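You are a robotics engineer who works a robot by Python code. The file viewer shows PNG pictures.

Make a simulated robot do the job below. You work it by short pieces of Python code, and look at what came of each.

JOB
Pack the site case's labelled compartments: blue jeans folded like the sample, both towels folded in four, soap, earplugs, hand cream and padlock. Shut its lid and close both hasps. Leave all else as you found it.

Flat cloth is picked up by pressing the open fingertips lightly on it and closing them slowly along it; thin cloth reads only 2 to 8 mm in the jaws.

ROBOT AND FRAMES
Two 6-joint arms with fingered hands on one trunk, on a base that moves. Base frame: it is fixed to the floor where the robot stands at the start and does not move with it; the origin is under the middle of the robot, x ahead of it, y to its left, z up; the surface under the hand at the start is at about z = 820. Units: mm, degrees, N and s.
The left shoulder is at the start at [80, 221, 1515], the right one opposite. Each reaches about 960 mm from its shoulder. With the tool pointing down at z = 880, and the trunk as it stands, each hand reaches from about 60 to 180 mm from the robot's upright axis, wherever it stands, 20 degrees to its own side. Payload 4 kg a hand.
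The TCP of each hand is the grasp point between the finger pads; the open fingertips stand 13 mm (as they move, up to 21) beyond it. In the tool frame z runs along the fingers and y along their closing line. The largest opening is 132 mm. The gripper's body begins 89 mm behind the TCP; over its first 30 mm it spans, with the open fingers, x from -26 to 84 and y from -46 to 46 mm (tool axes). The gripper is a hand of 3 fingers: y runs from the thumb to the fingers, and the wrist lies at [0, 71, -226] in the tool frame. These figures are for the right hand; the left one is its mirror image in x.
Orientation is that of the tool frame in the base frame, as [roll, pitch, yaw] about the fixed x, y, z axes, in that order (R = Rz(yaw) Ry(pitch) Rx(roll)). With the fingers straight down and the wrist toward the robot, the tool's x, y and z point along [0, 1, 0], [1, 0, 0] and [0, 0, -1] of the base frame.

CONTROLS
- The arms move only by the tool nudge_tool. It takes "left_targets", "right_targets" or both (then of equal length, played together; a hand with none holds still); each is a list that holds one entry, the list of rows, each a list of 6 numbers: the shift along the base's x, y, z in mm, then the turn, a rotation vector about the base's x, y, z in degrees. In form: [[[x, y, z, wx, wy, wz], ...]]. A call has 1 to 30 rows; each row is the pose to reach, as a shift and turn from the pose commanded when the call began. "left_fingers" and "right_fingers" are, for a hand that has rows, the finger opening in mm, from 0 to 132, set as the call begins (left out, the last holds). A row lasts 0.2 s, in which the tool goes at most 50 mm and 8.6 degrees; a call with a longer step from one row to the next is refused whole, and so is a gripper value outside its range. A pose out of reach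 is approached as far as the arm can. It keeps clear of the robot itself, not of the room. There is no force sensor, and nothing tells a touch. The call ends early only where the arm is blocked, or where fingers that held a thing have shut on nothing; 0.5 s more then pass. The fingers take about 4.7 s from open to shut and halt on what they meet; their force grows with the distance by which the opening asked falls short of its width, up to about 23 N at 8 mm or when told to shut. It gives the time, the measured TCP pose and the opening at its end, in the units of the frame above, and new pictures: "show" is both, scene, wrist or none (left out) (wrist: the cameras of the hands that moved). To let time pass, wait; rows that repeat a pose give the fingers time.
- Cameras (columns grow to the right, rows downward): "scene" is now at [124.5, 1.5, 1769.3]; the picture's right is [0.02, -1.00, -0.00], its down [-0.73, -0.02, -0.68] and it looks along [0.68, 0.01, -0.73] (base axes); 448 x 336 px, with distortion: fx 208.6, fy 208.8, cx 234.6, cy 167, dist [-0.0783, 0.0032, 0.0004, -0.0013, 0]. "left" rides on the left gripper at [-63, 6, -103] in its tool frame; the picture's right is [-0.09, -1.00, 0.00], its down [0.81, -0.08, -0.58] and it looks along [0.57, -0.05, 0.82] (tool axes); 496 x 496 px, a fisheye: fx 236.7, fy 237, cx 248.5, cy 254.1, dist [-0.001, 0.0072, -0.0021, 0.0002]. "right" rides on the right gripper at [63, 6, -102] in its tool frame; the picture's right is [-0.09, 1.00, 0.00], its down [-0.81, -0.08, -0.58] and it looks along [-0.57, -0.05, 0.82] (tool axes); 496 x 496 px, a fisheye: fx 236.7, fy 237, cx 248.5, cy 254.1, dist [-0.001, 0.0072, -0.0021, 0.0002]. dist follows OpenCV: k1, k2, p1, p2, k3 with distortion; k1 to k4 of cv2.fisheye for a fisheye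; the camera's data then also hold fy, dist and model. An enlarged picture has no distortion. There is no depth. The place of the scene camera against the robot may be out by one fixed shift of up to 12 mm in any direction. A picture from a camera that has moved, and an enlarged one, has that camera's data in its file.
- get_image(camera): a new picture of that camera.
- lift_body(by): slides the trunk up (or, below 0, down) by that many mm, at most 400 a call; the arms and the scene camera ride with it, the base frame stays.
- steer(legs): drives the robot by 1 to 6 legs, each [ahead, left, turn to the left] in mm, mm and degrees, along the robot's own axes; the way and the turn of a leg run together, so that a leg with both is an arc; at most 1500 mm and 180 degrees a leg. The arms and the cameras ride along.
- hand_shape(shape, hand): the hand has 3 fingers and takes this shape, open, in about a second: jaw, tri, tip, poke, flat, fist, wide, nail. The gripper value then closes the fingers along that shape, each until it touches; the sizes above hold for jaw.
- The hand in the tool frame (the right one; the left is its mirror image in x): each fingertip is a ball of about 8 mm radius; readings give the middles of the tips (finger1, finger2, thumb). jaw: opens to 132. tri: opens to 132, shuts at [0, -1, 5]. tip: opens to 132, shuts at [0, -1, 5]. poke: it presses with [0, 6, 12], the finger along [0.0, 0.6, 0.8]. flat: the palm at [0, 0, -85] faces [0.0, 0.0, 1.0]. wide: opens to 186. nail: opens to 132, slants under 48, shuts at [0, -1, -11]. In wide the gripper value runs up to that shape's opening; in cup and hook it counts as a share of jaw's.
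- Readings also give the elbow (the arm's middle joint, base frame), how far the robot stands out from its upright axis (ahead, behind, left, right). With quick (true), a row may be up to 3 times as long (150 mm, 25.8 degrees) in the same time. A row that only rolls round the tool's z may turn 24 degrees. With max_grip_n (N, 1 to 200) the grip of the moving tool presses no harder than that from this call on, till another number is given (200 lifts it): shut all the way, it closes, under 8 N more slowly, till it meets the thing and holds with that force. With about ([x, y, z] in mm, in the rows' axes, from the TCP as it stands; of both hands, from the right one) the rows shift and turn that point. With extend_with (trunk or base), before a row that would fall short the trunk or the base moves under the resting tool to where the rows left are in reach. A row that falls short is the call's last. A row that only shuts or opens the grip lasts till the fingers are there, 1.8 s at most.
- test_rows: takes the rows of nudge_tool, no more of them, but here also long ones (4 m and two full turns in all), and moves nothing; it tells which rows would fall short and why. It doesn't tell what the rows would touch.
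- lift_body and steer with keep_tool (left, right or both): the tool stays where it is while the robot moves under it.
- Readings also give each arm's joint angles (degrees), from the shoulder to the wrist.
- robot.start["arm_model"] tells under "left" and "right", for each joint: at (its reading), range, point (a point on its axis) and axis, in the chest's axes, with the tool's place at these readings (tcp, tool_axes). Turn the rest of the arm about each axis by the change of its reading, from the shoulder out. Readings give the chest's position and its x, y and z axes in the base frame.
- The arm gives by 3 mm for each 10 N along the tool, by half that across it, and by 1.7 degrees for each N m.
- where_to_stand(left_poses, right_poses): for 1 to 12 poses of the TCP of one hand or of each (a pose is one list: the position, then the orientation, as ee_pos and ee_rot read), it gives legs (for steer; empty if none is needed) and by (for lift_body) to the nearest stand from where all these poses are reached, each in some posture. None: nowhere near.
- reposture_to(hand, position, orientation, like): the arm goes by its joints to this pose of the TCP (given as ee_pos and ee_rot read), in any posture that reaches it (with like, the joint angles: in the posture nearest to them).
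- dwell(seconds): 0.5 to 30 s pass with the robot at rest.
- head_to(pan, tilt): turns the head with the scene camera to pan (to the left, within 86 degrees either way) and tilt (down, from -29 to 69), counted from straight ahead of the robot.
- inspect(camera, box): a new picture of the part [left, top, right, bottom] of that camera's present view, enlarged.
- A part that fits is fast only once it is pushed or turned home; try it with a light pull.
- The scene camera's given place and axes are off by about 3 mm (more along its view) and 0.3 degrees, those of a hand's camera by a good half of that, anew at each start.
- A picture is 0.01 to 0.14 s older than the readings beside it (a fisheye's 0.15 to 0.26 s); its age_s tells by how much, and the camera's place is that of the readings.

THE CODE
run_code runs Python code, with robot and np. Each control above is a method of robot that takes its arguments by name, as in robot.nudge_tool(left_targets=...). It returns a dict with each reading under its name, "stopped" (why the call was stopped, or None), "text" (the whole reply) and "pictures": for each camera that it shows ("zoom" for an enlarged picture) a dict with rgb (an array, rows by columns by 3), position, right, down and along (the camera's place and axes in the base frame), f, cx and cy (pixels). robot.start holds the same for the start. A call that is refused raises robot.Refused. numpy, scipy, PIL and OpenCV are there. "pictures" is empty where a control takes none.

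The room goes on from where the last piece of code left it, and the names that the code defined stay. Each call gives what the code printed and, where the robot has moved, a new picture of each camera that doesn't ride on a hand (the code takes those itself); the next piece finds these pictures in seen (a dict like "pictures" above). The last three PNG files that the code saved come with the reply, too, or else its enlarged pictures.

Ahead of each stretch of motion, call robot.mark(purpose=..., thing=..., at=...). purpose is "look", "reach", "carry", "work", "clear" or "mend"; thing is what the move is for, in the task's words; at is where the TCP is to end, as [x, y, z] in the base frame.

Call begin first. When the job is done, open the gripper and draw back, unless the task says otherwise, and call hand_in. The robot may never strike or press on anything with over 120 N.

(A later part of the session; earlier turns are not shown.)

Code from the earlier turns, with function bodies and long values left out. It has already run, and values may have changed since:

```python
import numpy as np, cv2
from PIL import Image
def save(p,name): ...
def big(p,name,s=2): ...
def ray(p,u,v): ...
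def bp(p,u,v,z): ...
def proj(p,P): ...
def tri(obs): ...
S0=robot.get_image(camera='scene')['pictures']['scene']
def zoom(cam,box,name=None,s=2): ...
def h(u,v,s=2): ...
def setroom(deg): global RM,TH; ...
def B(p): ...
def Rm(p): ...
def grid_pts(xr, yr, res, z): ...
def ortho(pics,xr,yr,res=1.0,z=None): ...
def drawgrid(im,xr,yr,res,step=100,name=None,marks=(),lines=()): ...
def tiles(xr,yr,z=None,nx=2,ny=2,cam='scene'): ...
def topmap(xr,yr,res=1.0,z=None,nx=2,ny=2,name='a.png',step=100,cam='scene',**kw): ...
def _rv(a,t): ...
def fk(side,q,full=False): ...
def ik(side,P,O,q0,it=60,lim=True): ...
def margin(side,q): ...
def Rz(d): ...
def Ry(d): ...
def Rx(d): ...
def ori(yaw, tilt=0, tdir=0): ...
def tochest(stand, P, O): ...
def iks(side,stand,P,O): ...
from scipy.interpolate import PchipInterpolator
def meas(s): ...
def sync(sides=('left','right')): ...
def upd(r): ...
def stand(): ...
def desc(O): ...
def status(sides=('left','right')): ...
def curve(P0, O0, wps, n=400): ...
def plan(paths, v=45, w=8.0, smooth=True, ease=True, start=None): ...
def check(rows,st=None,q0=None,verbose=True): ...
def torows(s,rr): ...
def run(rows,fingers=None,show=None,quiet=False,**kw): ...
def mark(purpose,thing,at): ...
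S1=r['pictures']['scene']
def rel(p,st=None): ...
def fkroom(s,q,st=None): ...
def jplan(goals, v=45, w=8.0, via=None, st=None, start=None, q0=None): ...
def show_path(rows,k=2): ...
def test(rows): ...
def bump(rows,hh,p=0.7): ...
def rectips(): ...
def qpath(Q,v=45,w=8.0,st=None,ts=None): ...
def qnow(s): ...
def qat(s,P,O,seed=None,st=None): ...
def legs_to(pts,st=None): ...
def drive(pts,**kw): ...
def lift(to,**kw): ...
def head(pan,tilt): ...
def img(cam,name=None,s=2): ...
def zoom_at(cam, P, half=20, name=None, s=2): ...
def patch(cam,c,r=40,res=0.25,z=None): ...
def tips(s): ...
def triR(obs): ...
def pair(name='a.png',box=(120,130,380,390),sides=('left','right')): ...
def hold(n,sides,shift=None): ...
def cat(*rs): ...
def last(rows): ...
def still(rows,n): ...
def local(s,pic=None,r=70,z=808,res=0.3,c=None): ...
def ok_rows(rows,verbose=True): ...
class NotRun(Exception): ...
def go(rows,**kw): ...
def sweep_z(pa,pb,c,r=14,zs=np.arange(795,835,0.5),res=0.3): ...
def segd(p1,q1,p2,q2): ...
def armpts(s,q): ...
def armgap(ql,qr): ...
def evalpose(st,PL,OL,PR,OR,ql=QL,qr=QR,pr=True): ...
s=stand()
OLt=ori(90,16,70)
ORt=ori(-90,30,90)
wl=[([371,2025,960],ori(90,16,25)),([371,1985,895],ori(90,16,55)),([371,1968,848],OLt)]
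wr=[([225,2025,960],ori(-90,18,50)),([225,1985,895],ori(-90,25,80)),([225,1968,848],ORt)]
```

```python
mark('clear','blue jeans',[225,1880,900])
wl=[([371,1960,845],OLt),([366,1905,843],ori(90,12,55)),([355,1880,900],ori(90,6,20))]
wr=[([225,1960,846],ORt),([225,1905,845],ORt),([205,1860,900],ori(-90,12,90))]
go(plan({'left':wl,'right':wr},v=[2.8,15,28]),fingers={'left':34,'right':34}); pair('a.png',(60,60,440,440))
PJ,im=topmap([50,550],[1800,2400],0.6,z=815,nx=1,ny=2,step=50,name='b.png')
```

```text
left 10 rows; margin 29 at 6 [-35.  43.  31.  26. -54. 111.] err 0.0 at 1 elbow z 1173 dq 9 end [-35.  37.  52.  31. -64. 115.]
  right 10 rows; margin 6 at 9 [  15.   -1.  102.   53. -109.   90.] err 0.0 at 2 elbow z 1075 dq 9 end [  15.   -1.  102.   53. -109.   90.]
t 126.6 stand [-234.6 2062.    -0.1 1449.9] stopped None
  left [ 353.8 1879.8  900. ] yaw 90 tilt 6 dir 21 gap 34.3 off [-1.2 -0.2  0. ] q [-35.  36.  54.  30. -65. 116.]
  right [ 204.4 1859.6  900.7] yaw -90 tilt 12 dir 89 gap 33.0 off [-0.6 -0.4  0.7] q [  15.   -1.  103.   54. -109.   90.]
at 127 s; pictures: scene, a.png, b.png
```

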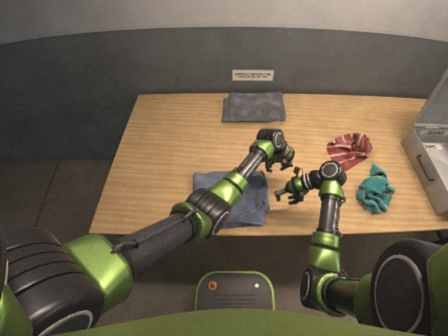

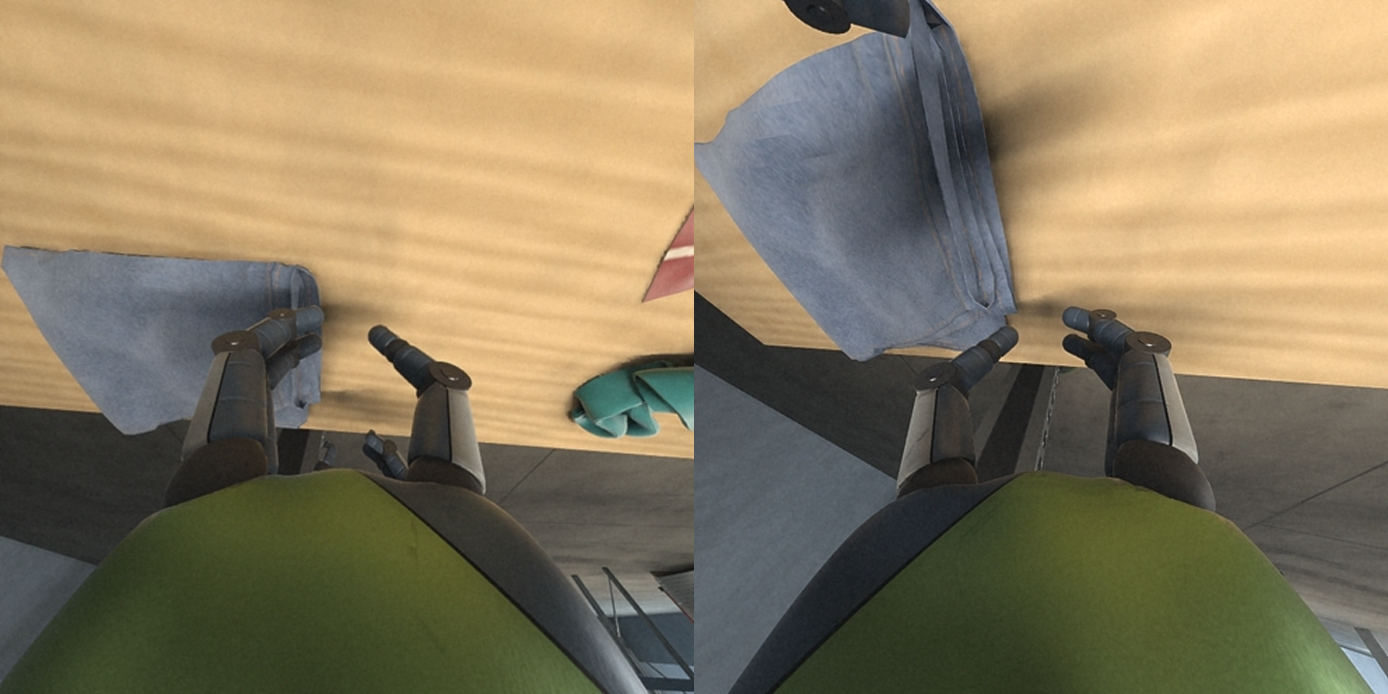

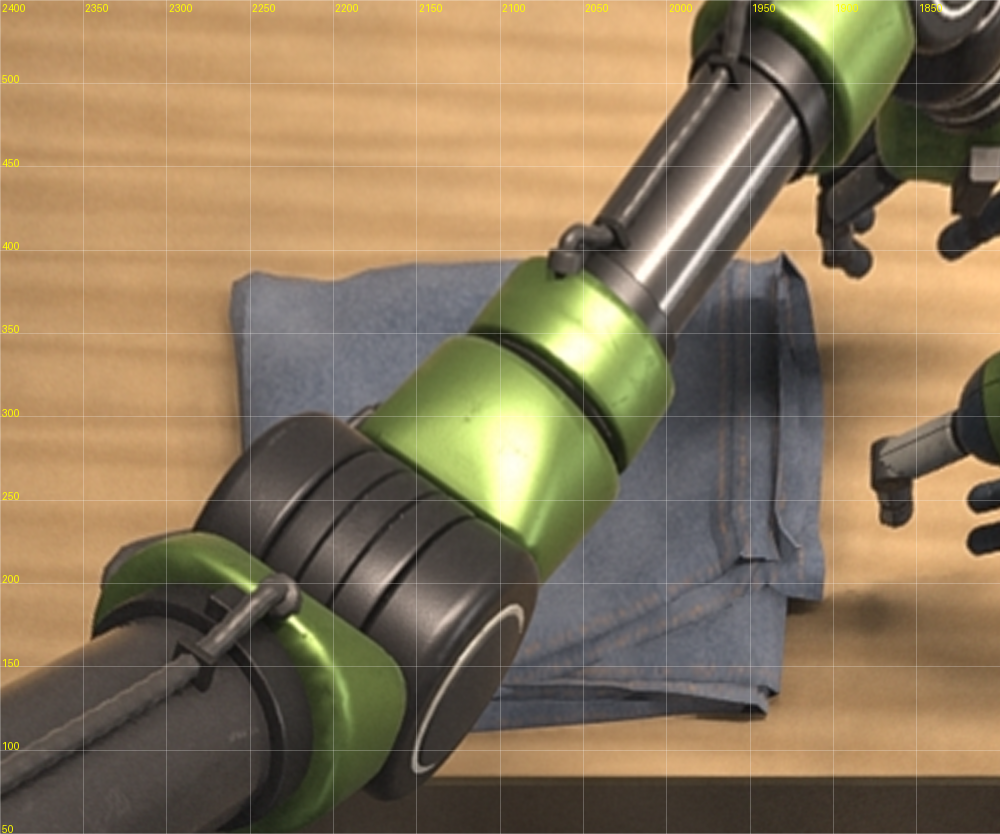

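```python
QLc=[-20,20,0,80,30,-80,140]; QRc=[-20,20,0,80,20,-100,40]
for st in [(-100,700,25),(-120,680,30),(-60,720,20),(-150,620,35)]:
    print('stand',st)
    evalpose(st+(1587,),[215,1019,1275],ori(180,35,10),[215,889,1275],ori(0,45,10),QLc,QRc)
    evalpose(st+(1480,),[225,1019,1130],ori(180,35,10),[225,889,1130],ori(0,45,10),QLc,QRc)
    evalpose(st+(1480,),[380,1019,1030],ori(180,25,20),[380,889,1030],ori(0,35,20),QLc,QRc)
    evalpose(st+(1480,),[505,1019,845],ori(180,15,50),[505,889,845],ori(0,20,40),QLc,QRc)
    evalpose(st+(1400,),[505,1019,845],ori(180,15,50),[505,889,845],ori(0,20,40),QLc,QRc)
```

```text
stand (-100, 700, 25)
[-100  700   25 1587] L [ -2. -26. 147.  23. -58. 156.] e69 R [ -57.   11.  139.   -5. -115.   76.] e140 gap 112
[-100  700   25 1480] L [ -3. -27. 147.  24. -50. 153.] e13 R [ -56.    6.  134.   -4. -115.   75.] e87 gap 100
[-100  700   25 1480] L [-16.  -2. 116.   4. -50. 167.] e0 R [ -25.    7.  113.   14. -115.   53.] e4 gap 134
[-100  700   25 1480] L [-20.  25.  53. -10. -28. 172.] e21 R [ -9.  28.  52.  23. -95.  29.] e0 gap 132
[-100  700   25 1400] L [-20.  22.  71.  -7. -43. 172.] e7 R [  -9.   26.   69.   24. -109.   35.] e0 gap 131
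stand (-120, 680, 30)
[-120  680   30 1587] L [ -5. -16. 147.  24. -61. 156.] e12 R [ -52.   12.  137.   -5. -115.   75.] e137 gap 95
[-120  680   30 1480] L [ -6. -19. 143.  25. -53. 153.] e0 R [ -50.    6.  133.   -4. -115.   75.] e85 gap 100
[-120  680   30 1480] L [-19.   4. 108.   7. -49. 164.] e0 R [ -20.    8.  112.   14. -115.   53.] e3 gap 134
[-120  680   30 1480] L [-23.  37.  33.  -9. -19. 172.] e16 R [ -4.  30.  49.  23. -94.  28.] e0 gap 131
[-120  680   30 1400] L [-23.  31.  58.  -5. -38. 172.] e0 R [  -4.   27.   67.   24. -108.   35.] e0 gap 130
stand (-60, 720, 20)
[ -60  720   20 1587] L [  6. -44. 147.  29. -49. 148.] e150 R [ -67.   11.  140.   -6. -115.   79.] e146 gap 147
[ -60  720   20 1480] L [  4. -42. 147.  29. -43. 146.] e78 R [ -65.    4.  136.   -5. -115.   79.] e90 gap 111
[ -60  720   20 1480] L [-13. -12. 125.   1. -49. 170.] e0 R [ -33.    4.  117.   14. -115.   55.] e5 gap 133
[ -60  720   20 1480] L [-17.  13.  70. -11. -34. 172.] e28 R [-15.  23.  60.  24. -98.  31.] e0 gap 132
[ -60  720   20 1400] L [-17.  12.  85.  -8. -48. 172.] e15 R [ -15.   22.   76.   25. -111.   37.] e0 gap 131
stand (-150, 620, 35)
[-150  620   35 1587] L [ -3.  -4. 137.  31. -65. 151.] e0 R [ -45.   17.  128.   -4. -115.   74.] e114 gap 94
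[-150  620   35 1480] L [ -4.  -6. 132.  32. -58. 148.] e0 R [ -43.   12.  124.   -3. -115.   73.] e70 gap 105
[-150  620   35 1480] L [-17.  14.  96.  15. -47. 155.] e0 R [ -17.   15.  103.   14. -113.   54.] e0 gap 135
[-150  620   35 1480] L [-23.  46.  19.   1. -14. 163.] e40 R [ -2.  44.  24.  24. -83.  26.] e0 gap 132
[-150  620   35 1400] L [-23.  48.  26.   3. -24. 162.] e0 R [  -2.   36.   53.   24. -102.   35.] e0 gap 130
at 127 s; pictures: none, as the robot has not moved
```

```python
QLc=[-20,20,0,80,20,-100,40]; QRc=[-20,20,0,80,30,-80,140]
for st in [(-150,1150,-25),(-170,1200,-30),(-130,1130,-15),(-150,1250,-35)]:
    print('stand',st)
    evalpose(st+(1587,),[500,979,1265],ori(0,45,-15),[500,849,1265],ori(180,40,-15),QLc,QRc)
    evalpose(st+(1587,),[565,979,1130],ori(0,35,-15),[565,849,1130],ori(180,35,-15),QLc,QRc)
    evalpose(st+(1587,),[440,979,1010],ori(0,28,-10),[440,849,1010],ori(180,28,-10),QLc,QRc)
    evalpose(st+(1587,),[290,979,848],ori(0,20,0),[290,849,848],ori(180,20,0),QLc,QRc)
print('lift')
st=stand()[:3]
evalpose(st+(1450,),[205,1950,815],ori(90,8,90),[335,1950,815],ori(-90,8,90),QLc,QRc)
evalpose(st+(1450,),[205,2070,1020],ori(90,18,0),[335,2070,1020],ori(-90,18,0),QLc,QRc)
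```

```text
stand (-150, 1150, -25)
[-150 1150  -25 1587] L [ -12.   27.  106.    8. -115.   38.] e44 R [-21.  20. 101.  -2. -42. 172.] e0 gap 121
[-150 1150  -25 1587] L [  -7.   32.   74.   11. -108.   32.] e0 R [-21.  28.  68.  -3. -22. 172.] e8 gap 130
[-150 1150  -25 1587] L [ -15.   18.   77.   12. -103.   40.] e0 R [-18.  11.  77.   9. -21. 165.] e0 gap 130
[-150 1150  -25 1587] L [-27.  12.  59.  16. -84.  49.] e0 R [-13.  -1.  67.  60. -12. 115.] e0 gap 130
stand (-170, 1200, -30)
[-170 1200  -30 1587] L [ -10.   30.  100.    7. -115.   40.] e28 R [-20.  27.  90.   7. -38. 164.] e0 gap 124
[-170 1200  -30 1587] L [  -4.   36.   67.   11. -104.   34.] e0 R [-21.  38.  52.  13. -16. 158.] e0 gap 129
[-170 1200  -30 1587] L [ -12.   23.   70.   12. -100.   42.] e0 R [-18.  19.  65.  26. -19. 146.] e0 gap 130
[-170 1200  -30 1587] L [-24.  19.  49.  16. -81.  50.] e0 R [-11.   8.  56.  73. -17.  98.] e0 gap 130
stand (-130, 1130, -15)
[-130 1130  -15 1587] L [ -22.   28.  103.    8. -115.   38.] e38 R [-13.  12. 113.  -4. -46. 172.] e8 gap 123
[-130 1130  -15 1587] L [ -17.   34.   71.   11. -106.   32.] e0 R [-13.  18.  84.  -6. -28. 172.] e21 gap 131
[-130 1130  -15 1587] L [ -24.   21.   74.   12. -102.   39.] e0 R [-10.   1.  89.   4. -23. 171.] e0 gap 130
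[-130 1130  -15 1587] L [-36.  15.  56.  16. -83.  48.] e0 R [ -5. -11.  76.  57. -11. 118.] e0 gap 130
stand (-150, 1250, -35)
[-150 1250  -35 1587] L [ -10.   30.  100.    6. -115.   45.] e26 R [-20.  29.  87.  16. -38. 156.] e0 gap 123
[-150 1250  -35 1587] L [  -4.   35.   69.   11. -104.   39.] e0 R [-21.  40.  48.  32. -16. 138.] e0 gap 129
[-150 1250  -35 1587] L [-12.  23.  70.  12. -99.  47.] e0 R [-17.  22.  61.  41. -21. 130.] e0 gap 130
[-150 1250  -35 1587] L [-25.  21.  46.  18. -78.  54.] e0 R [ -9.  12.  50.  78. -23.  89.] e0 gap 130
lift
[-234.6 2062.    -0.1 1450. ] L [-39.  14.  75.  26. -69. 124.] e0 R [ -1.  19.  64.  48. -85.  85.] e0 gap 130
[-234.6 2062.    -0.1 1450. ] L [-26.  -3. 127.  28. -90. 118.] e0 R [-21.  15. 104.  31. -88. 112.] e0 gap 125
at 127 s; pictures: none, as the robot has not moved
```

```python
OL=ori(90,8,90); OR_=ori(-90,8,90)
mark('reach','blue jeans',[205,1948,875])
wl=[([325,2020,915],ori(90,5,30)),([225,2025,905],ori(90,5,60)),([207,1948,875],OL)]
wr=[([225,1835,905],ori(-90,8,60)),([320,1840,895],ori(-90,8,60)),([335,1948,875],OR_)]
go(plan({'left':wl,'right':wr},v=[45,45,35]),fingers={'left':85,'right':85})
pair('a.png',(80,80,420,420))
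Image.fromarray(np.hstack([local('left',z=818,r=90,res=0.35),local('right',z=818,r=90,res=0.35)])).save('b.png')
PJ,im=topmap([50,550],[1800,2400],0.6,z=815,nx=1,ny=2,step=50,name='c.png')
```

```text
left 12 rows; margin 30 at 6 [-28.   8.  97.  30. -85. 120.] err 0.0 at 1 elbow z 1083 dq 9 end [-39.  13.  85.  25. -78. 129.]
  right 12 rows; margin 5 at 1 [  16.   -1.  104.   51. -110.   88.] err 0.0 at 6 elbow z 1075 dq 8 end [ -1.  17.  76.  48. -92.  93.]
t 129.6 stand [-234.6 2062.    -0.1 1449.9] stopped None
  left [ 206.1 1948.   875.8] yaw 90 tilt 8 dir 91 gap 84.9 off [-0.9 -0.   0.8] q [-39.  13.  86.  25. -79. 129.]
  right [ 334.  1948.   874.8] yaw -90 tilt 8 dir 90 gap 85.1 off [-1.  -0.  -0.2] q [ -1.  17.  77.  48. -92.  94.]
at 130 s; pictures: scene, a.png, b.png, c.png
```

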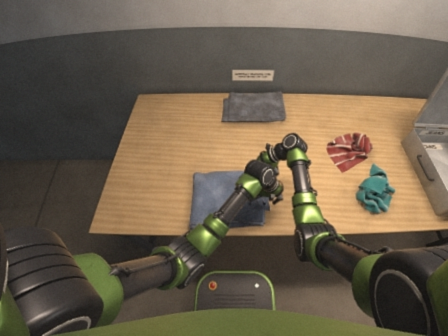

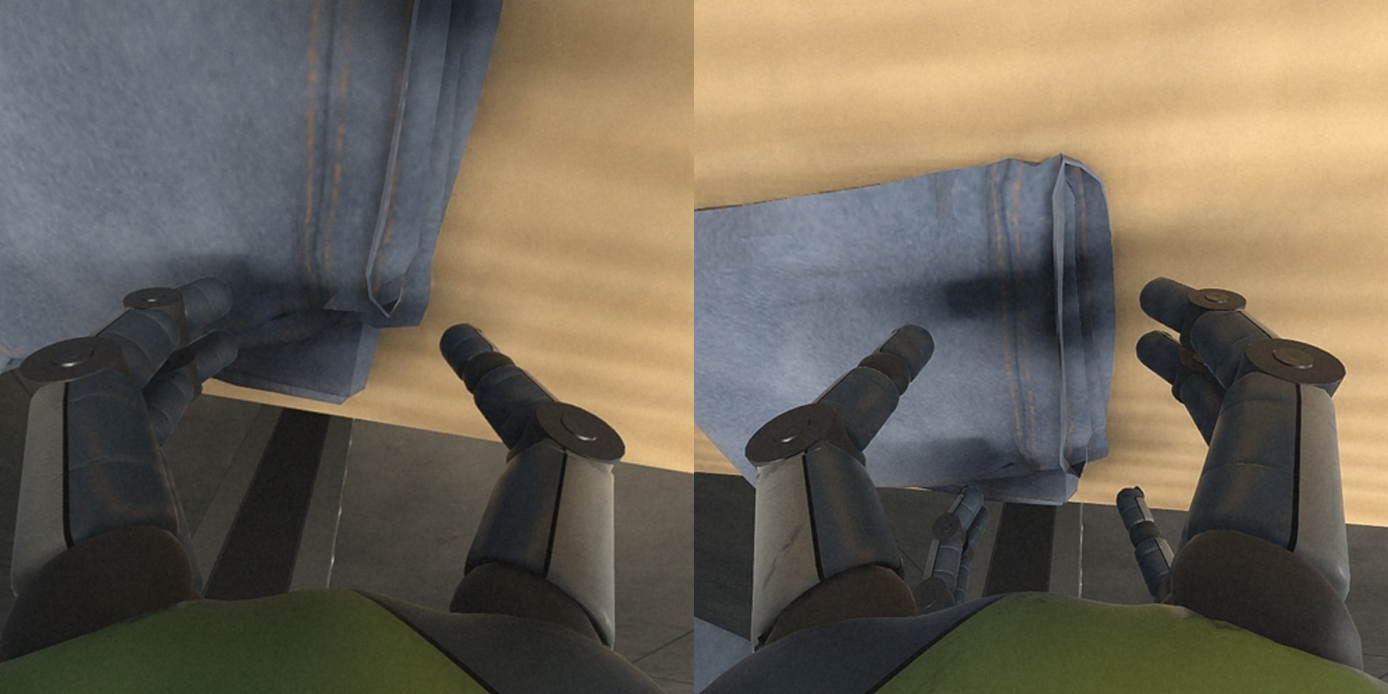

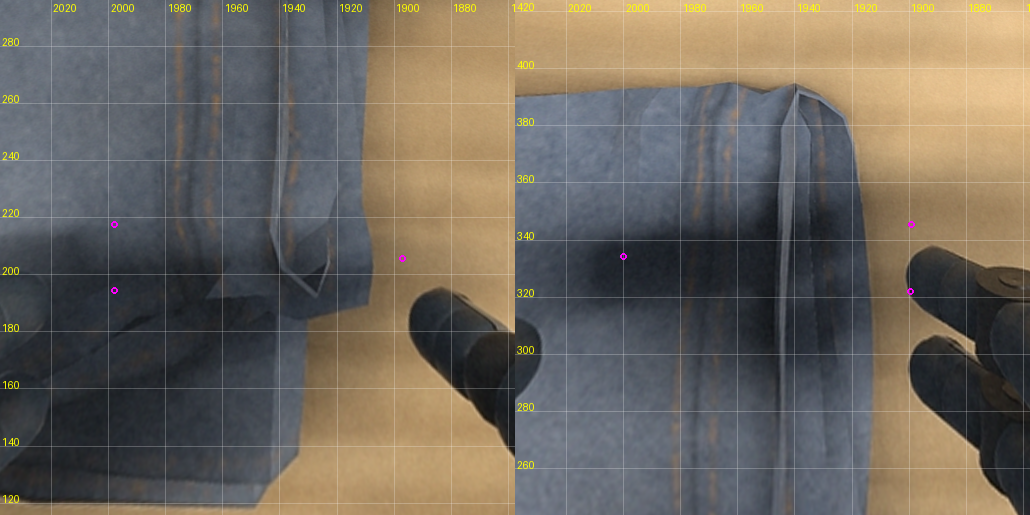

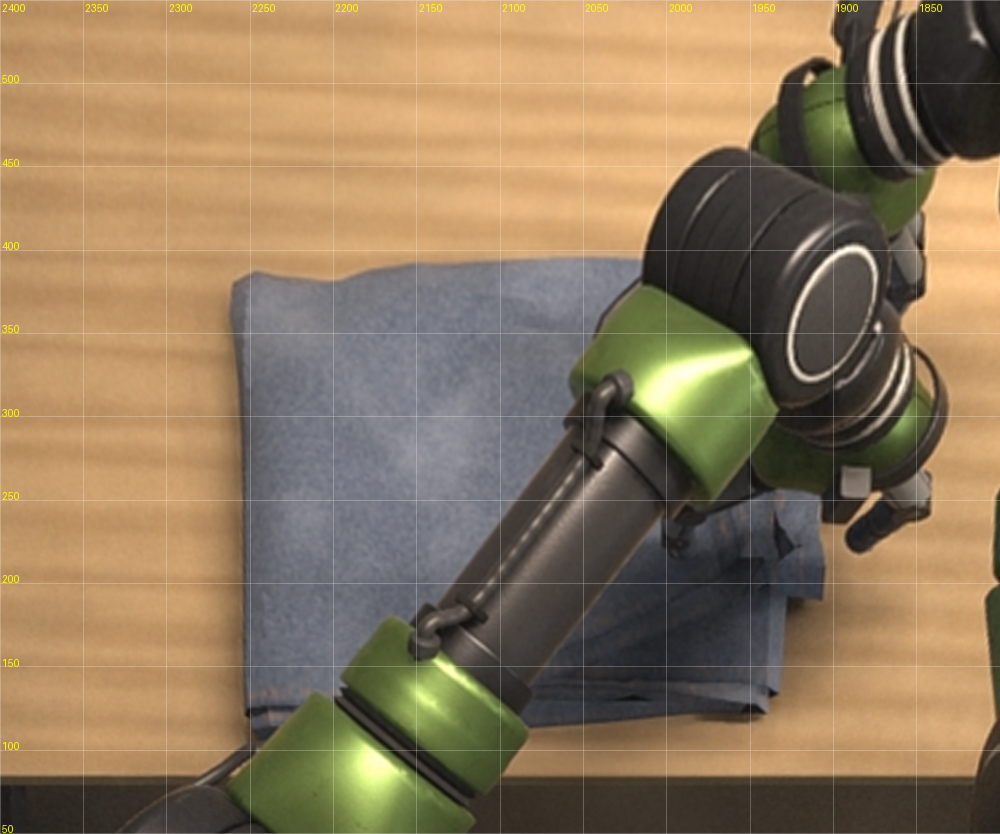

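```python
mark('reach','blue jeans',[207,1977,818])
go(plan({'left':[([207,1948,818],OL)],'right':[([334,1948,818],OR_)]},v=16))
r=plan({'left':[([207,1977,817.5],ori(90,19,90))],'right':[([334,1977,817.5],ori(-90,19,90))]},v=2.65)
go(still(r,3),fingers={'left':0,'right':0}); pair();
```

```text
left 4 rows; margin 39 at 0 [-39.  13.  83.  25. -76. 128.] err 0.0 at 0 elbow z 1095 dq 3 end [-39.  14.  75.  26. -69. 124.]
  right 4 rows; margin 25 at 0 [ -1.  17.  74.  48. -90.  91.] err 0.0 at 0 elbow z 1104 dq 4 end [ -1.  18.  65.  48. -85.  86.]
t 131.0 stand [-234.7 2061.9   -0.1 1450.2] stopped None
  left [ 205.7 1947.4  821.4] yaw 90 tilt 8 dir 90 gap 85.1 off [-1.3 -0.6  3.4] q [-39.  14.  76.  26. -70. 125.]
  right [ 333.2 1948.3  820.6] yaw -90 tilt 8 dir 89 gap 84.7 off [-0.8  0.3  2.6] q [ -1.  18.  66.  48. -86.  86.]
  left 14 rows; margin 40 at 10 [-41.  16.  73.  16. -75. 128.] err 0.0 at 1 elbow z 1096 dq 1 end [-41.  16.  73.  16. -75. 128.]
  right 14 rows; margin 30 at 0 [ -1.  19.  64.  49. -85.  85.] err 0.0 at 1 elbow z 1108 dq 2 end [  0.  20.  59.  59. -85.  80.]
t 134.4 stand [-234.6 2062.1   -0.1 1450. ] stopped None
  left [ 207.  1974.6  823.4] yaw 90 tilt 19 dir 89 gap 31.5 off [ 0.  -2.4  5.9] q [-41.  15.  74.  16. -76. 129.]
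  right [ 333.5 1976.7  819.7] yaw -90 tilt 19 dir 89 gap 11.9 off [-0.5 -0.3  2.2] q [  0.  19.  61.  59. -85.  81.]
at 135 s; pictures: scene, a.png
```

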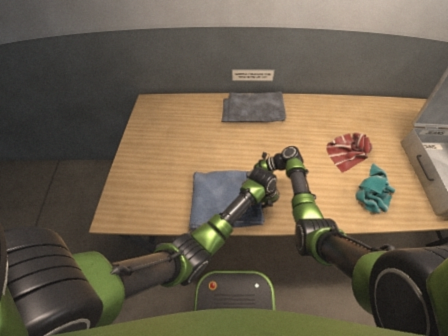

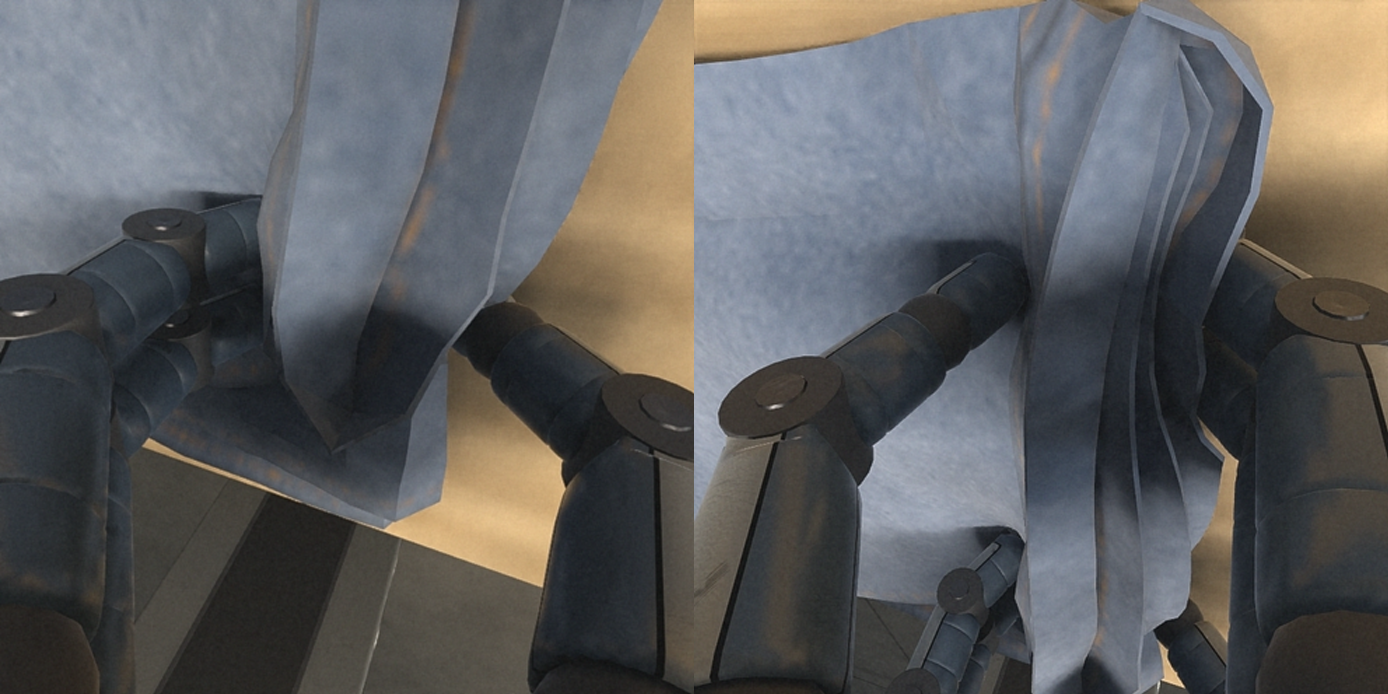

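```python
mark('carry','blue jeans',[207,1990,890])
go(plan({'left':[([207,1990,890],ori(90,15,70))],'right':[([334,1990,890],ori(-90,15,70))]},v=13)); pair('a.png',(60,60,440,440)); zoom('scene',[170,130,320,245],'b.png');
```

```text
left 6 rows; margin 32 at 5 [-39.  10.  93.  17. -83. 128.] err 0.0 at 1 elbow z 1087 dq 4 end [-39.  10.  93.  17. -83. 128.]
  right 6 rows; margin 28 at 5 [ -3.  14.  81.  54. -87.  92.] err 0.0 at 1 elbow z 1096 dq 4 end [ -3.  14.  81.  54. -87.  92.]
t 137.3 stand [-234.6 2062.    -0.1 1449.9] stopped None
  left [ 206.4 1990.9  890. ] yaw 91 tilt 15 dir 71 gap 15.8 off [-0.6  0.9  0. ] q [-39.   9.  94.  17. -83. 128.]
  right [ 333.6 1990.4  889.8] yaw -89 tilt 15 dir 71 gap 4.8 off [-0.4  0.4 -0.2] q [ -3.  14.  82.  54. -87.  93.]
at 137 s; pictures: scene, a.png, b.png
```

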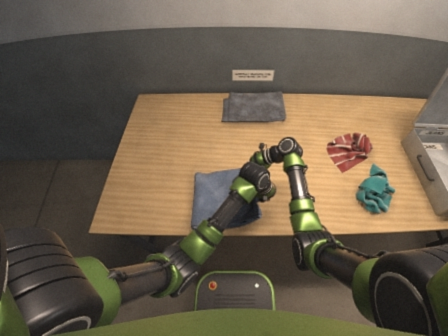

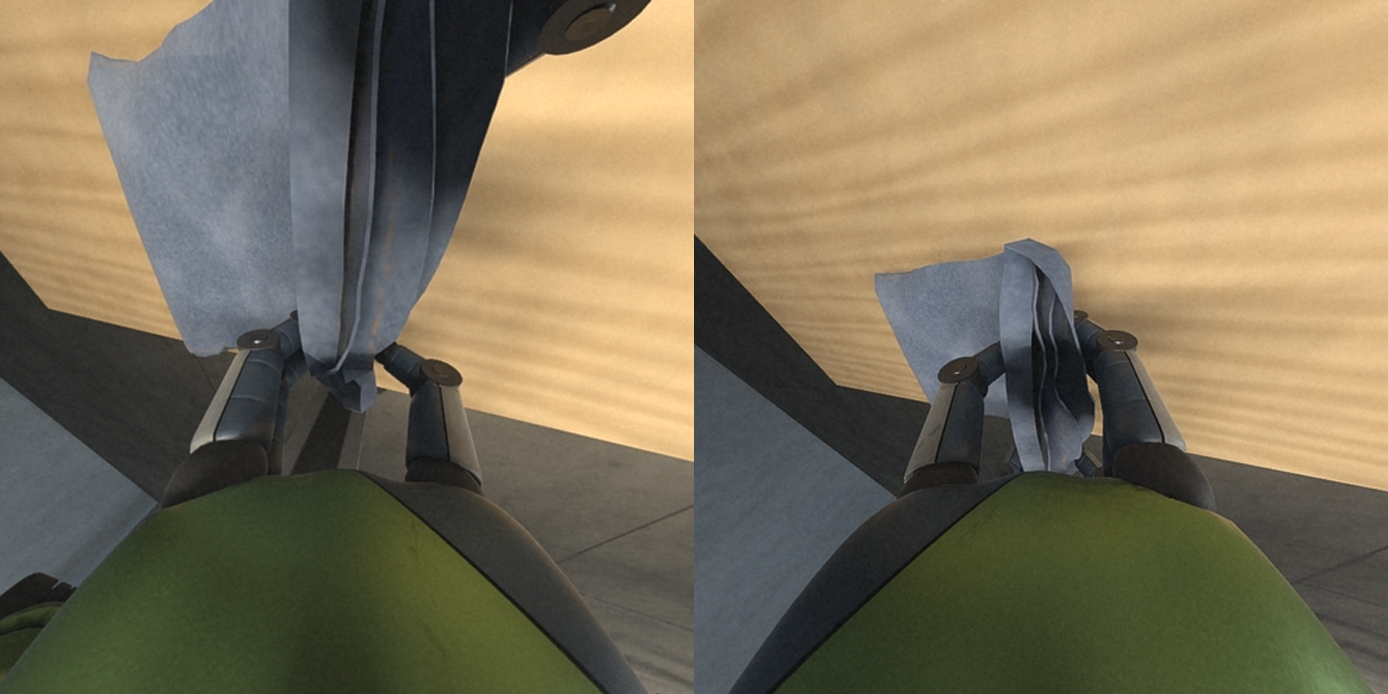

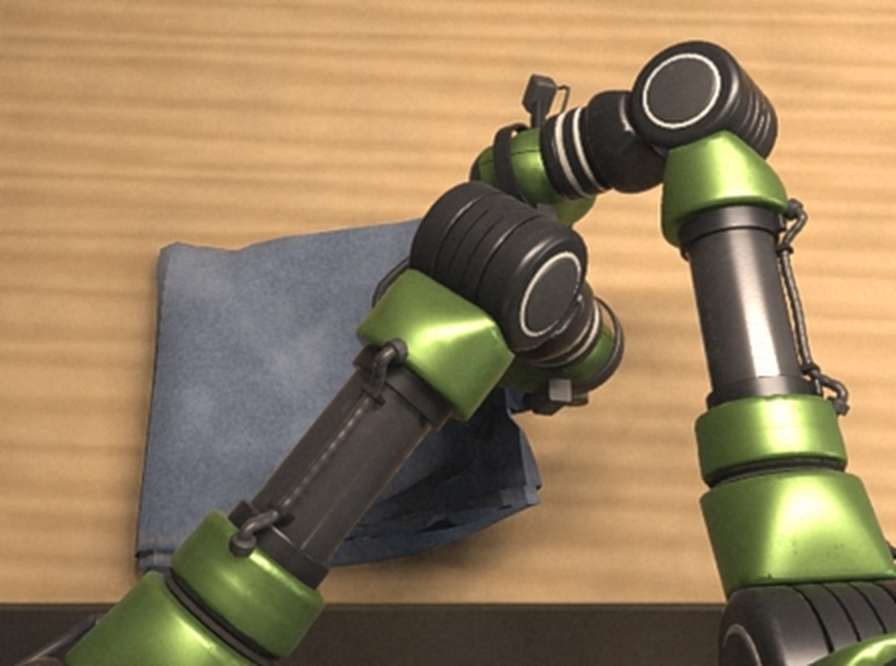

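```python
mark('carry','blue jeans',[207,2075,1160])
go(plan({'left':[([207,2025,960],ori(90,13,30)),([207,2075,1020],ori(90,16,0))],'right':[([334,2025,960],ori(-90,13,30)),([334,2075,1020],ori(-90,16,0))]},v=22)); pair('a.png',(60,60,440,440))
lift(1585); pair('c.png',(60,60,440,440)); zoom('scene',[150,100,320,250],'b.png');
```

```text
left 8 rows; margin 21 at 7 [-24.  -2. 126.  30. -92. 119.] err 0.0 at 7 elbow z 1074 dq 5 end [-24.  -2. 126.  30. -92. 119.]
  right 8 rows; margin 26 at 7 [-21.  16. 103.  32. -89. 113.] err 0.0 at 1 elbow z 1093 dq 4 end [-21.  16. 103.  32. -89. 113.]
t 139.8 stand [-234.6 2062.    -0.1 1449.9] stopped None
  left [ 206.3 2075.9 1020.4] yaw 90 tilt 16 dir 0 gap 15.6 off [-0.7  0.9  0.4] q [-24.  -2. 127.  30. -93. 119.]
  right [ 333.6 2075.4 1020. ] yaw -90 tilt 16 dir 0 gap 4.4 off [-0.4  0.4  0. ] q [-21.  16. 104.  32. -89. 114.]
t 142.3 stand [-234.6 2062.    -0.1 1585.6] stopped None
  left [ 206.2 2074.7 1153.7] yaw 90 tilt 16 dir 1 gap 15.4 off [0. 0. 0.] q [-25.  -2. 126.  30. -92. 119.]
  right [ 333.7 2074.8 1153.8] yaw -90 tilt 16 dir 0 gap 4.4 off [0. 0. 0.] q [-21.  16. 104.  32. -89. 114.]
at 143 s; pictures: scene, a.png, c.png, b.png
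```

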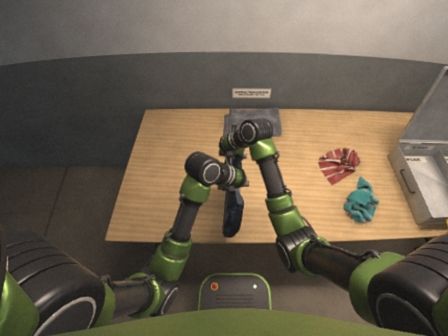

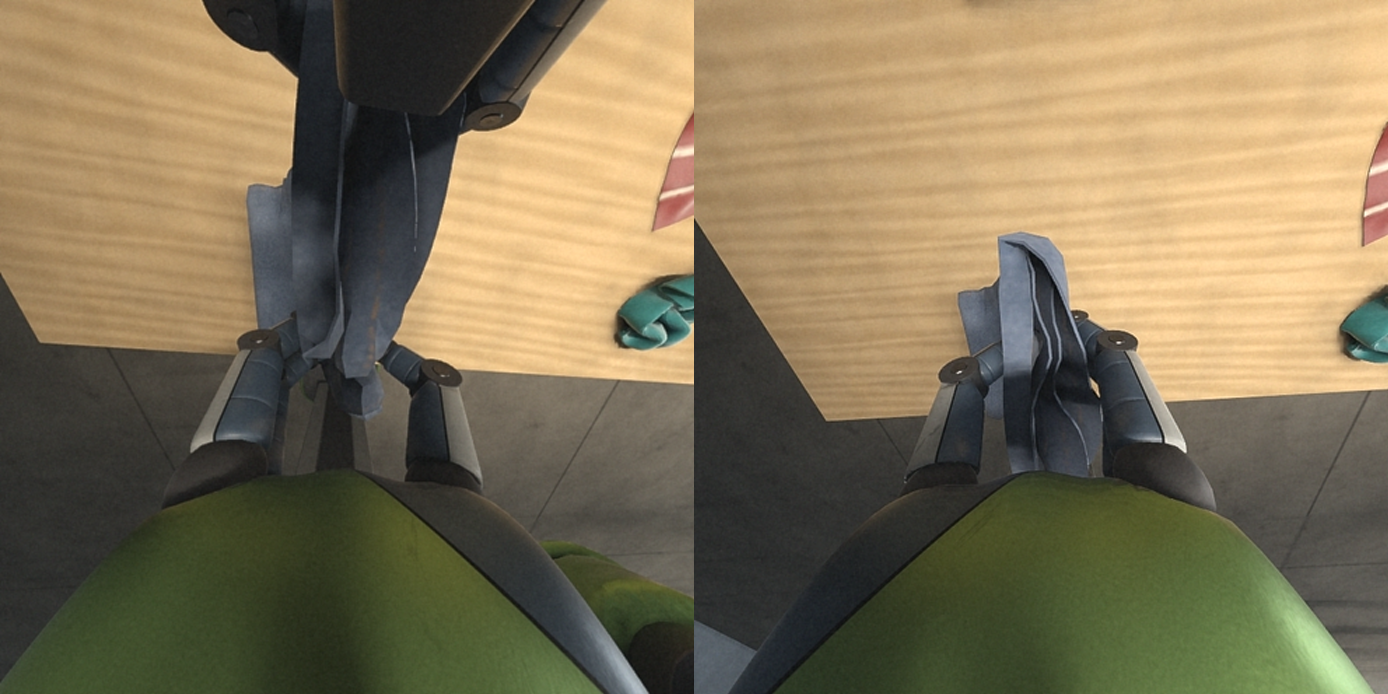

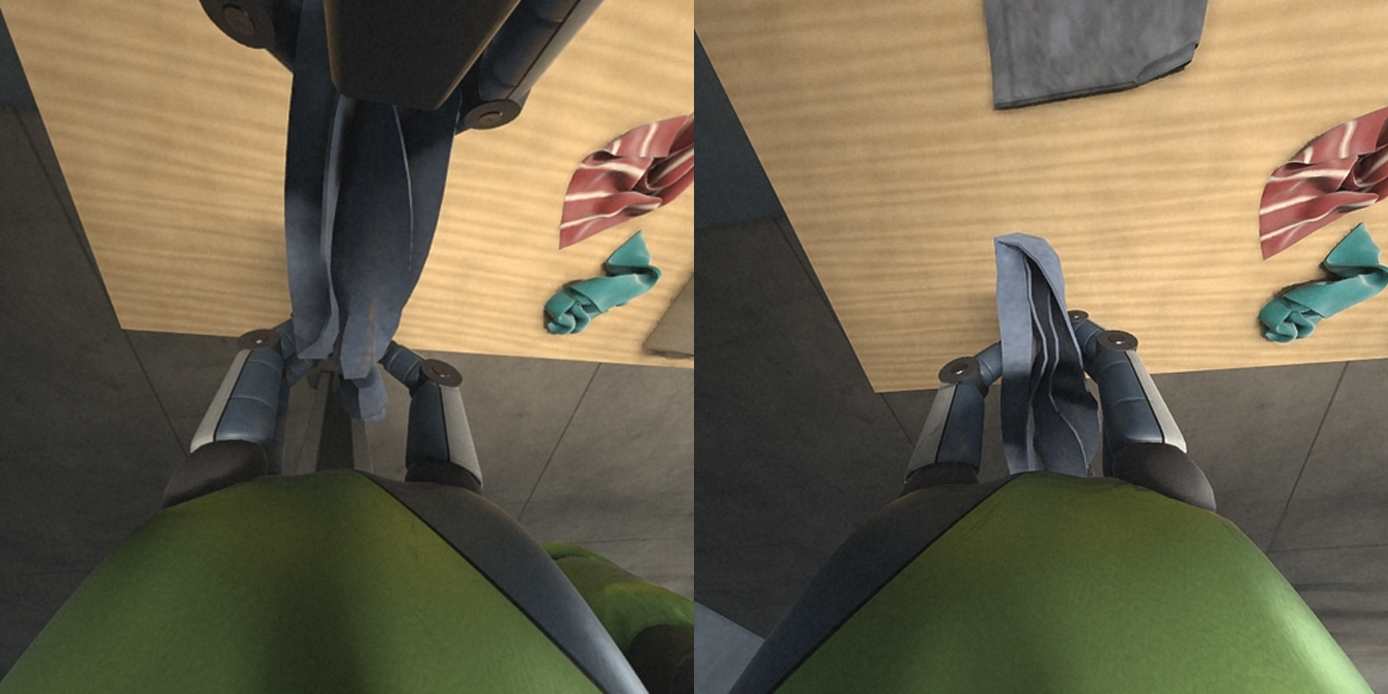

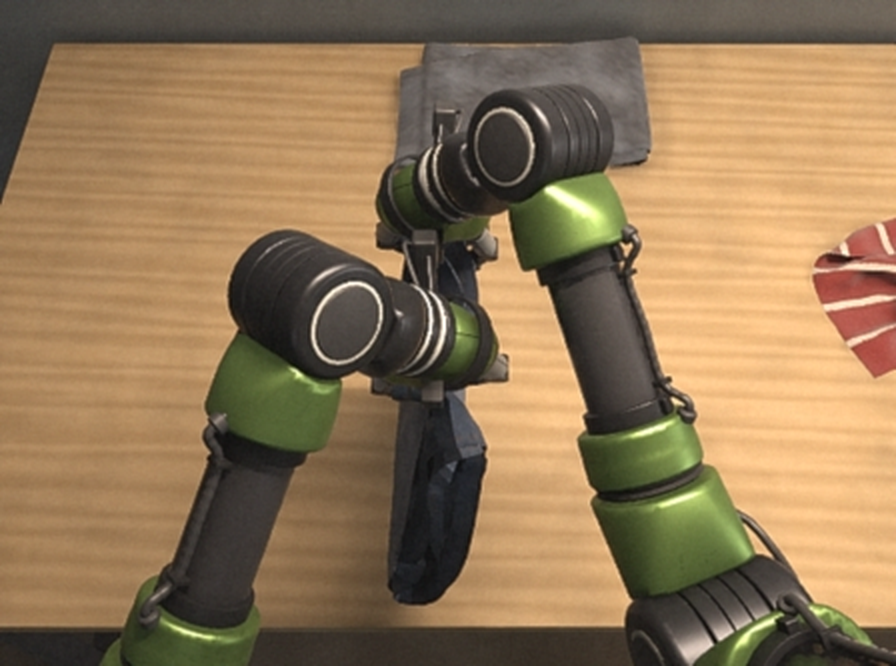

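```python
def pairpose(c,ang,tl,tdir,half=63.5,tr=None):
    # ang: turn of the pair from the grasp (left near, right far)
    d=Rz(ang)@np.array([half,0,0]); c=np.asarray(c,float)
    return (c-d,ori(90+ang,tl,tdir)),(c+d,ori(-90+ang,tl if tr is None else tr,tdir))
def pairplan(keys,v=35,sub=4):
    K=np.array([np.r_[k[0],k[1:]] for k in keys],float); d=np.r_[0,np.cumsum(np.linalg.norm(np.diff(K[:,:3],axis=0),axis=1)+2*np.abs(np.diff(K[:,3]))+1e-3)]
    F=PchipInterpolator(d,K); ts=np.concatenate([np.linspace(d[i],d[i+1],sub+1)[1:] for i in range(len(d)-1)])
    W=[pairpose(F(t)[:3],*F(t)[3:6]) for t in ts]
    return plan({'left':[w[0] for w in W],'right':[w[1] for w in W]},v=v)
stC=(-170,1200,-30,1585); s=stand()
cT=np.array([505,914,1255.]); relc=Rz(-stC[2])@(cT-[stC[0],stC[1],0]); cNow=Rz(s[2])@relc+[s[0],s[1],0]; print(cNow)
keys=[((270,2075,1154),0,16,0),((360,2110,1200),-28,34,8),(cNow,-60,52,15)]
rows=pairplan(keys); 
mark('carry','blue jeans',[505,979,1255])
go(rows)
zoom('scene',[130,80,320,250],'b.png');
```

```text
[ 493.1 2150.6 1255. ]
  left 10 rows; margin 1 at 7 [ -12.   19.  111.   13. -114.   53.] err 0.0 at 6 elbow z 1211 dq 9 end [ -11.   26.  102.    3. -112.   38.]
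  right 10 rows; margin 14 at 9 [-21.  22.  89.  11. -20. 158.] err 0.0 at 9 elbow z 1233 dq 9 end [-21.  22.  89.  11. -20. 158.]
t 146.2 stand [-234.6 2062.    -0.1 1585.5] stopped None
  left [ 461.1 2205.7 1256.2] yaw 39 tilt 52 dir 15 gap 14.7 off [-0.2  0.2  1.2] q [ -11.   26.  103.    4. -113.   38.]
  right [ 524.9 2095.9 1255.4] yaw -141 tilt 52 dir 15 gap 4.2 off [-0.   0.4  0.4] q [-21.  21.  90.  11. -21. 158.]
at 146 s; pictures: scene, b.png
```

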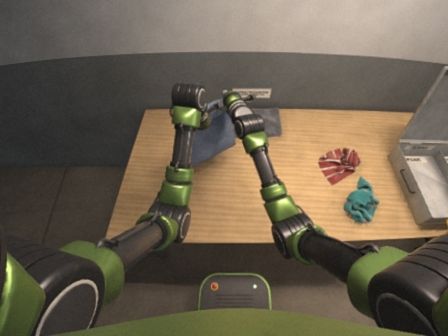

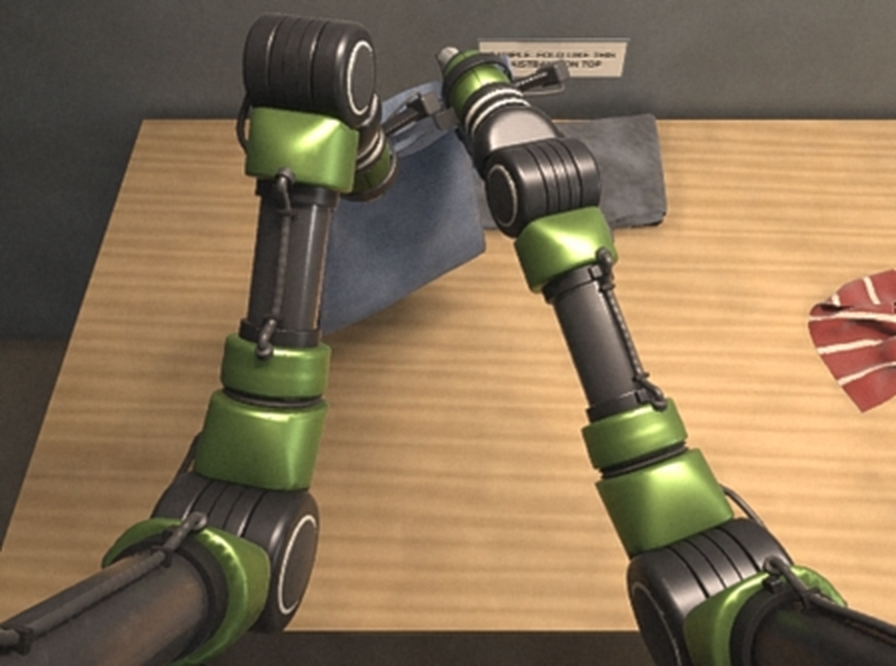

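```python
def onplane(p,u,v,A,n):
    o,d=ray(p,u,v); o=Rm(o); d=Rm(d); return o+d*((np.asarray(A)-o)@n)/(d@n)
Z=zoom('scene',[130,80,320,250]); A=meas('left')[0]; Bq=meas('right')[0]; n=np.cross(Bq-A,[0,0,1]); n/=np.linalg.norm(n)
c1=onplane(Z,*h(485,255),A-n*0,n); c2=onplane(Z,*h(325,333),A,n); print(c1,c2,n)
if min(c1[2],c2[2])>935:
    mark('carry','blue jeans',[505,979,1255])
    drive([(-215,1760,-30),(-175,1205,-30)])
    zoom('scene',[130,60,330,260],'b.png'); pair('a.png',(60,60,440,440))
```

```text
[ 543.6 2063.7  970.7] [ 423.5 2270.6  961.4] [-0.9 -0.5  0. ]
t 155.8 stand [-178.3 1195.   -30.4 1585.5] stopped None
  left [ 499.2  973.  1256.2] yaw 9 tilt 52 dir -15 gap 14.3 off [0. 0. 0.] q [ -11.   26.  103.    4. -113.   38.]
  right [ 499.4  846.6 1255.2] yaw -171 tilt 52 dir -15 gap 4.2 off [0. 0. 0.] q [-21.  21.  90.  11. -21. 158.]
at 157 s; pictures: scene, b.png, a.png
```

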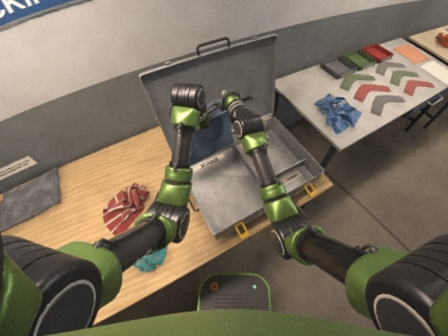

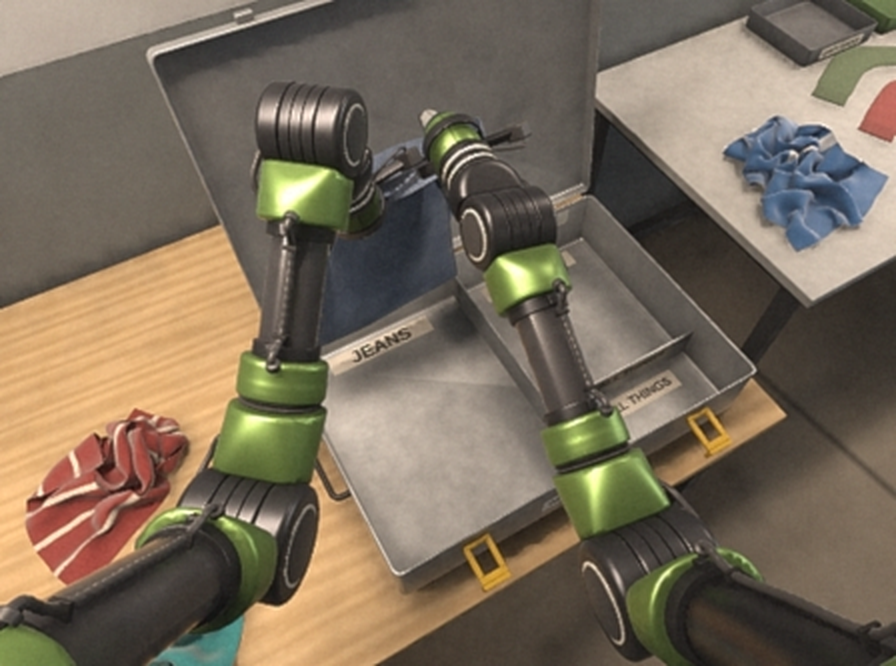

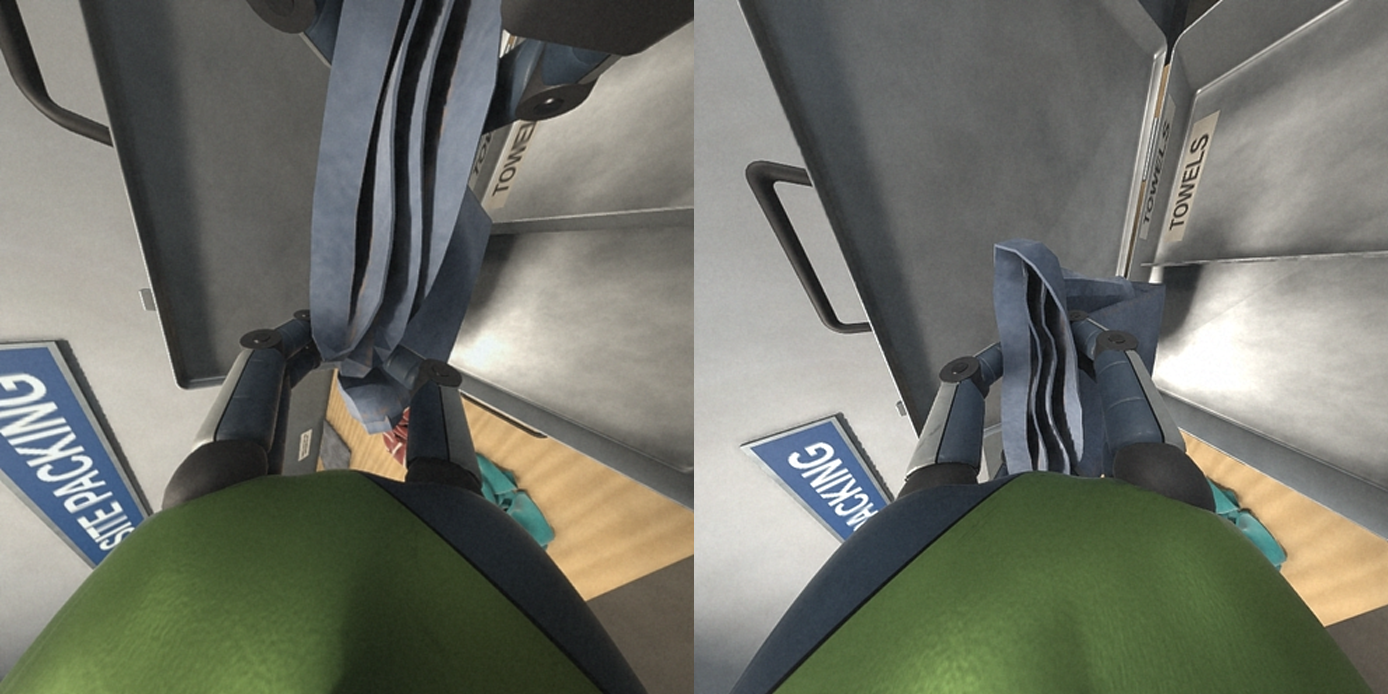

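```python
Z=zoom('scene',[130,60,330,260])
for n_,uv,z in [('FL',(400,577),920),('FR',(756,370),920),('BR',(590,196),920),('div back',(457,283),871),('div2 right',(693,334),871),('floor BL..',(430,318),803)]:
    print(n_,Rm(bp(Z,*h(*uv),z)))
print('bundle corner',onplane(Z,*h(455,279),[505,0,0],np.array([1,0,0.])),onplane(Z,*h(322,342),[505,0,0],np.array([1,0,0.])))
Zr=zoom('right',(60,60,440,440))
print(triR([(Z,*h(455,279)),(Zr,*h(1164-694,287,1.4))]))
print('lid top left',triR([(Z,*h(150,52)),(S0,*h(415,200,3))]),'lid top right',triR([(S1,*h(1177,207,3)),(Z,*h(150,52))]))
```

```text
FL [ 151.6 1104.7  920. ]
FR [155.2 473.5 920. ]
BR [595.7 477.2 920. ]
div back [574.9 776.6 871. ]
div2 right [276.  480.5 871. ]
floor BL.. [575.  835.2 803. ]
bundle corner [505.  819.2 985.1] [ 505.  1050.6  978.5]
(array([507.7, 818.2, 981.8]), [0.5, 0.5])
lid top left (array([ 697. , 1102.8, 1363.5]), [0.4, 0.4]) lid top right (array([ 698.1, 1102.6, 1360.4]), [2.5, 2.5])
at 157 s; pictures: 406_zoom.png, 407_zoom.png
```

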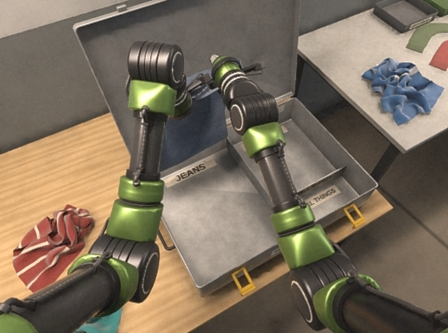

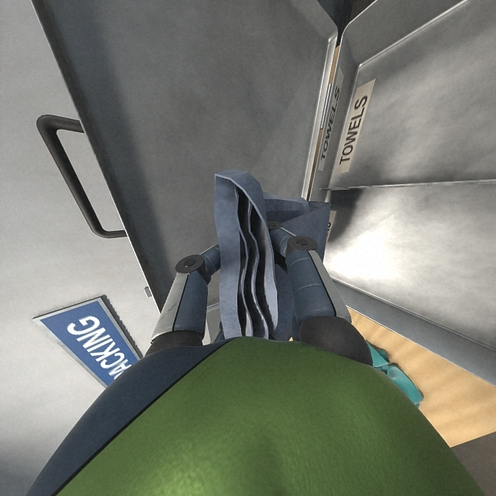

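```python
keys=[((499,910,1255),-90.4,52,-15),((535,897,1185),-90,43,-15),((553,895,1105),-90,35,-15),((535,897,1062),-90,32,-14),((465,902,1030),-90,28,-12),((380,908,968),-90,24,-8),((322,913,892),-90,21,-4),((300,915,850),-90,20,0)]
rows=pairplan(keys,v=26,sub=2)
mark('carry','blue jeans',[300,978,850])
go(rows)
zoom('scene',[150,110,330,260],'b.png'); pair('a.png',(60,60,440,440));
```

```text
left 21 rows; margin 4 at 0 [  -9.   28.   96.    5. -111.   38.] err 0.0 at 20 elbow z 1241 dq 7 end [-22.  20.  49.  16. -82.  48.]
  right 21 rows; margin 14 at 0 [-21.  25.  83.  12. -20. 158.] err 0.0 at 19 elbow z 1223 dq 15 end [-14.  11.  53.  73. -15.  99.]
t 161.8 stand [-178.3 1195.   -30.4 1585.6] stopped None
  left [298.6 977.2 851.5] yaw -0 tilt 20 dir -1 gap 14.5 off [-1.4 -1.3  1.5] q [-22.  19.  51.  16. -82.  48.]
  right [298.7 850.5 850.3] yaw 180 tilt 20 dir -0 gap 4.4 off [-1.3 -1.   0.3] q [-13.   9.  55.  71. -16. 101.]
at 162 s; pictures: scene, b.png, a.png
```

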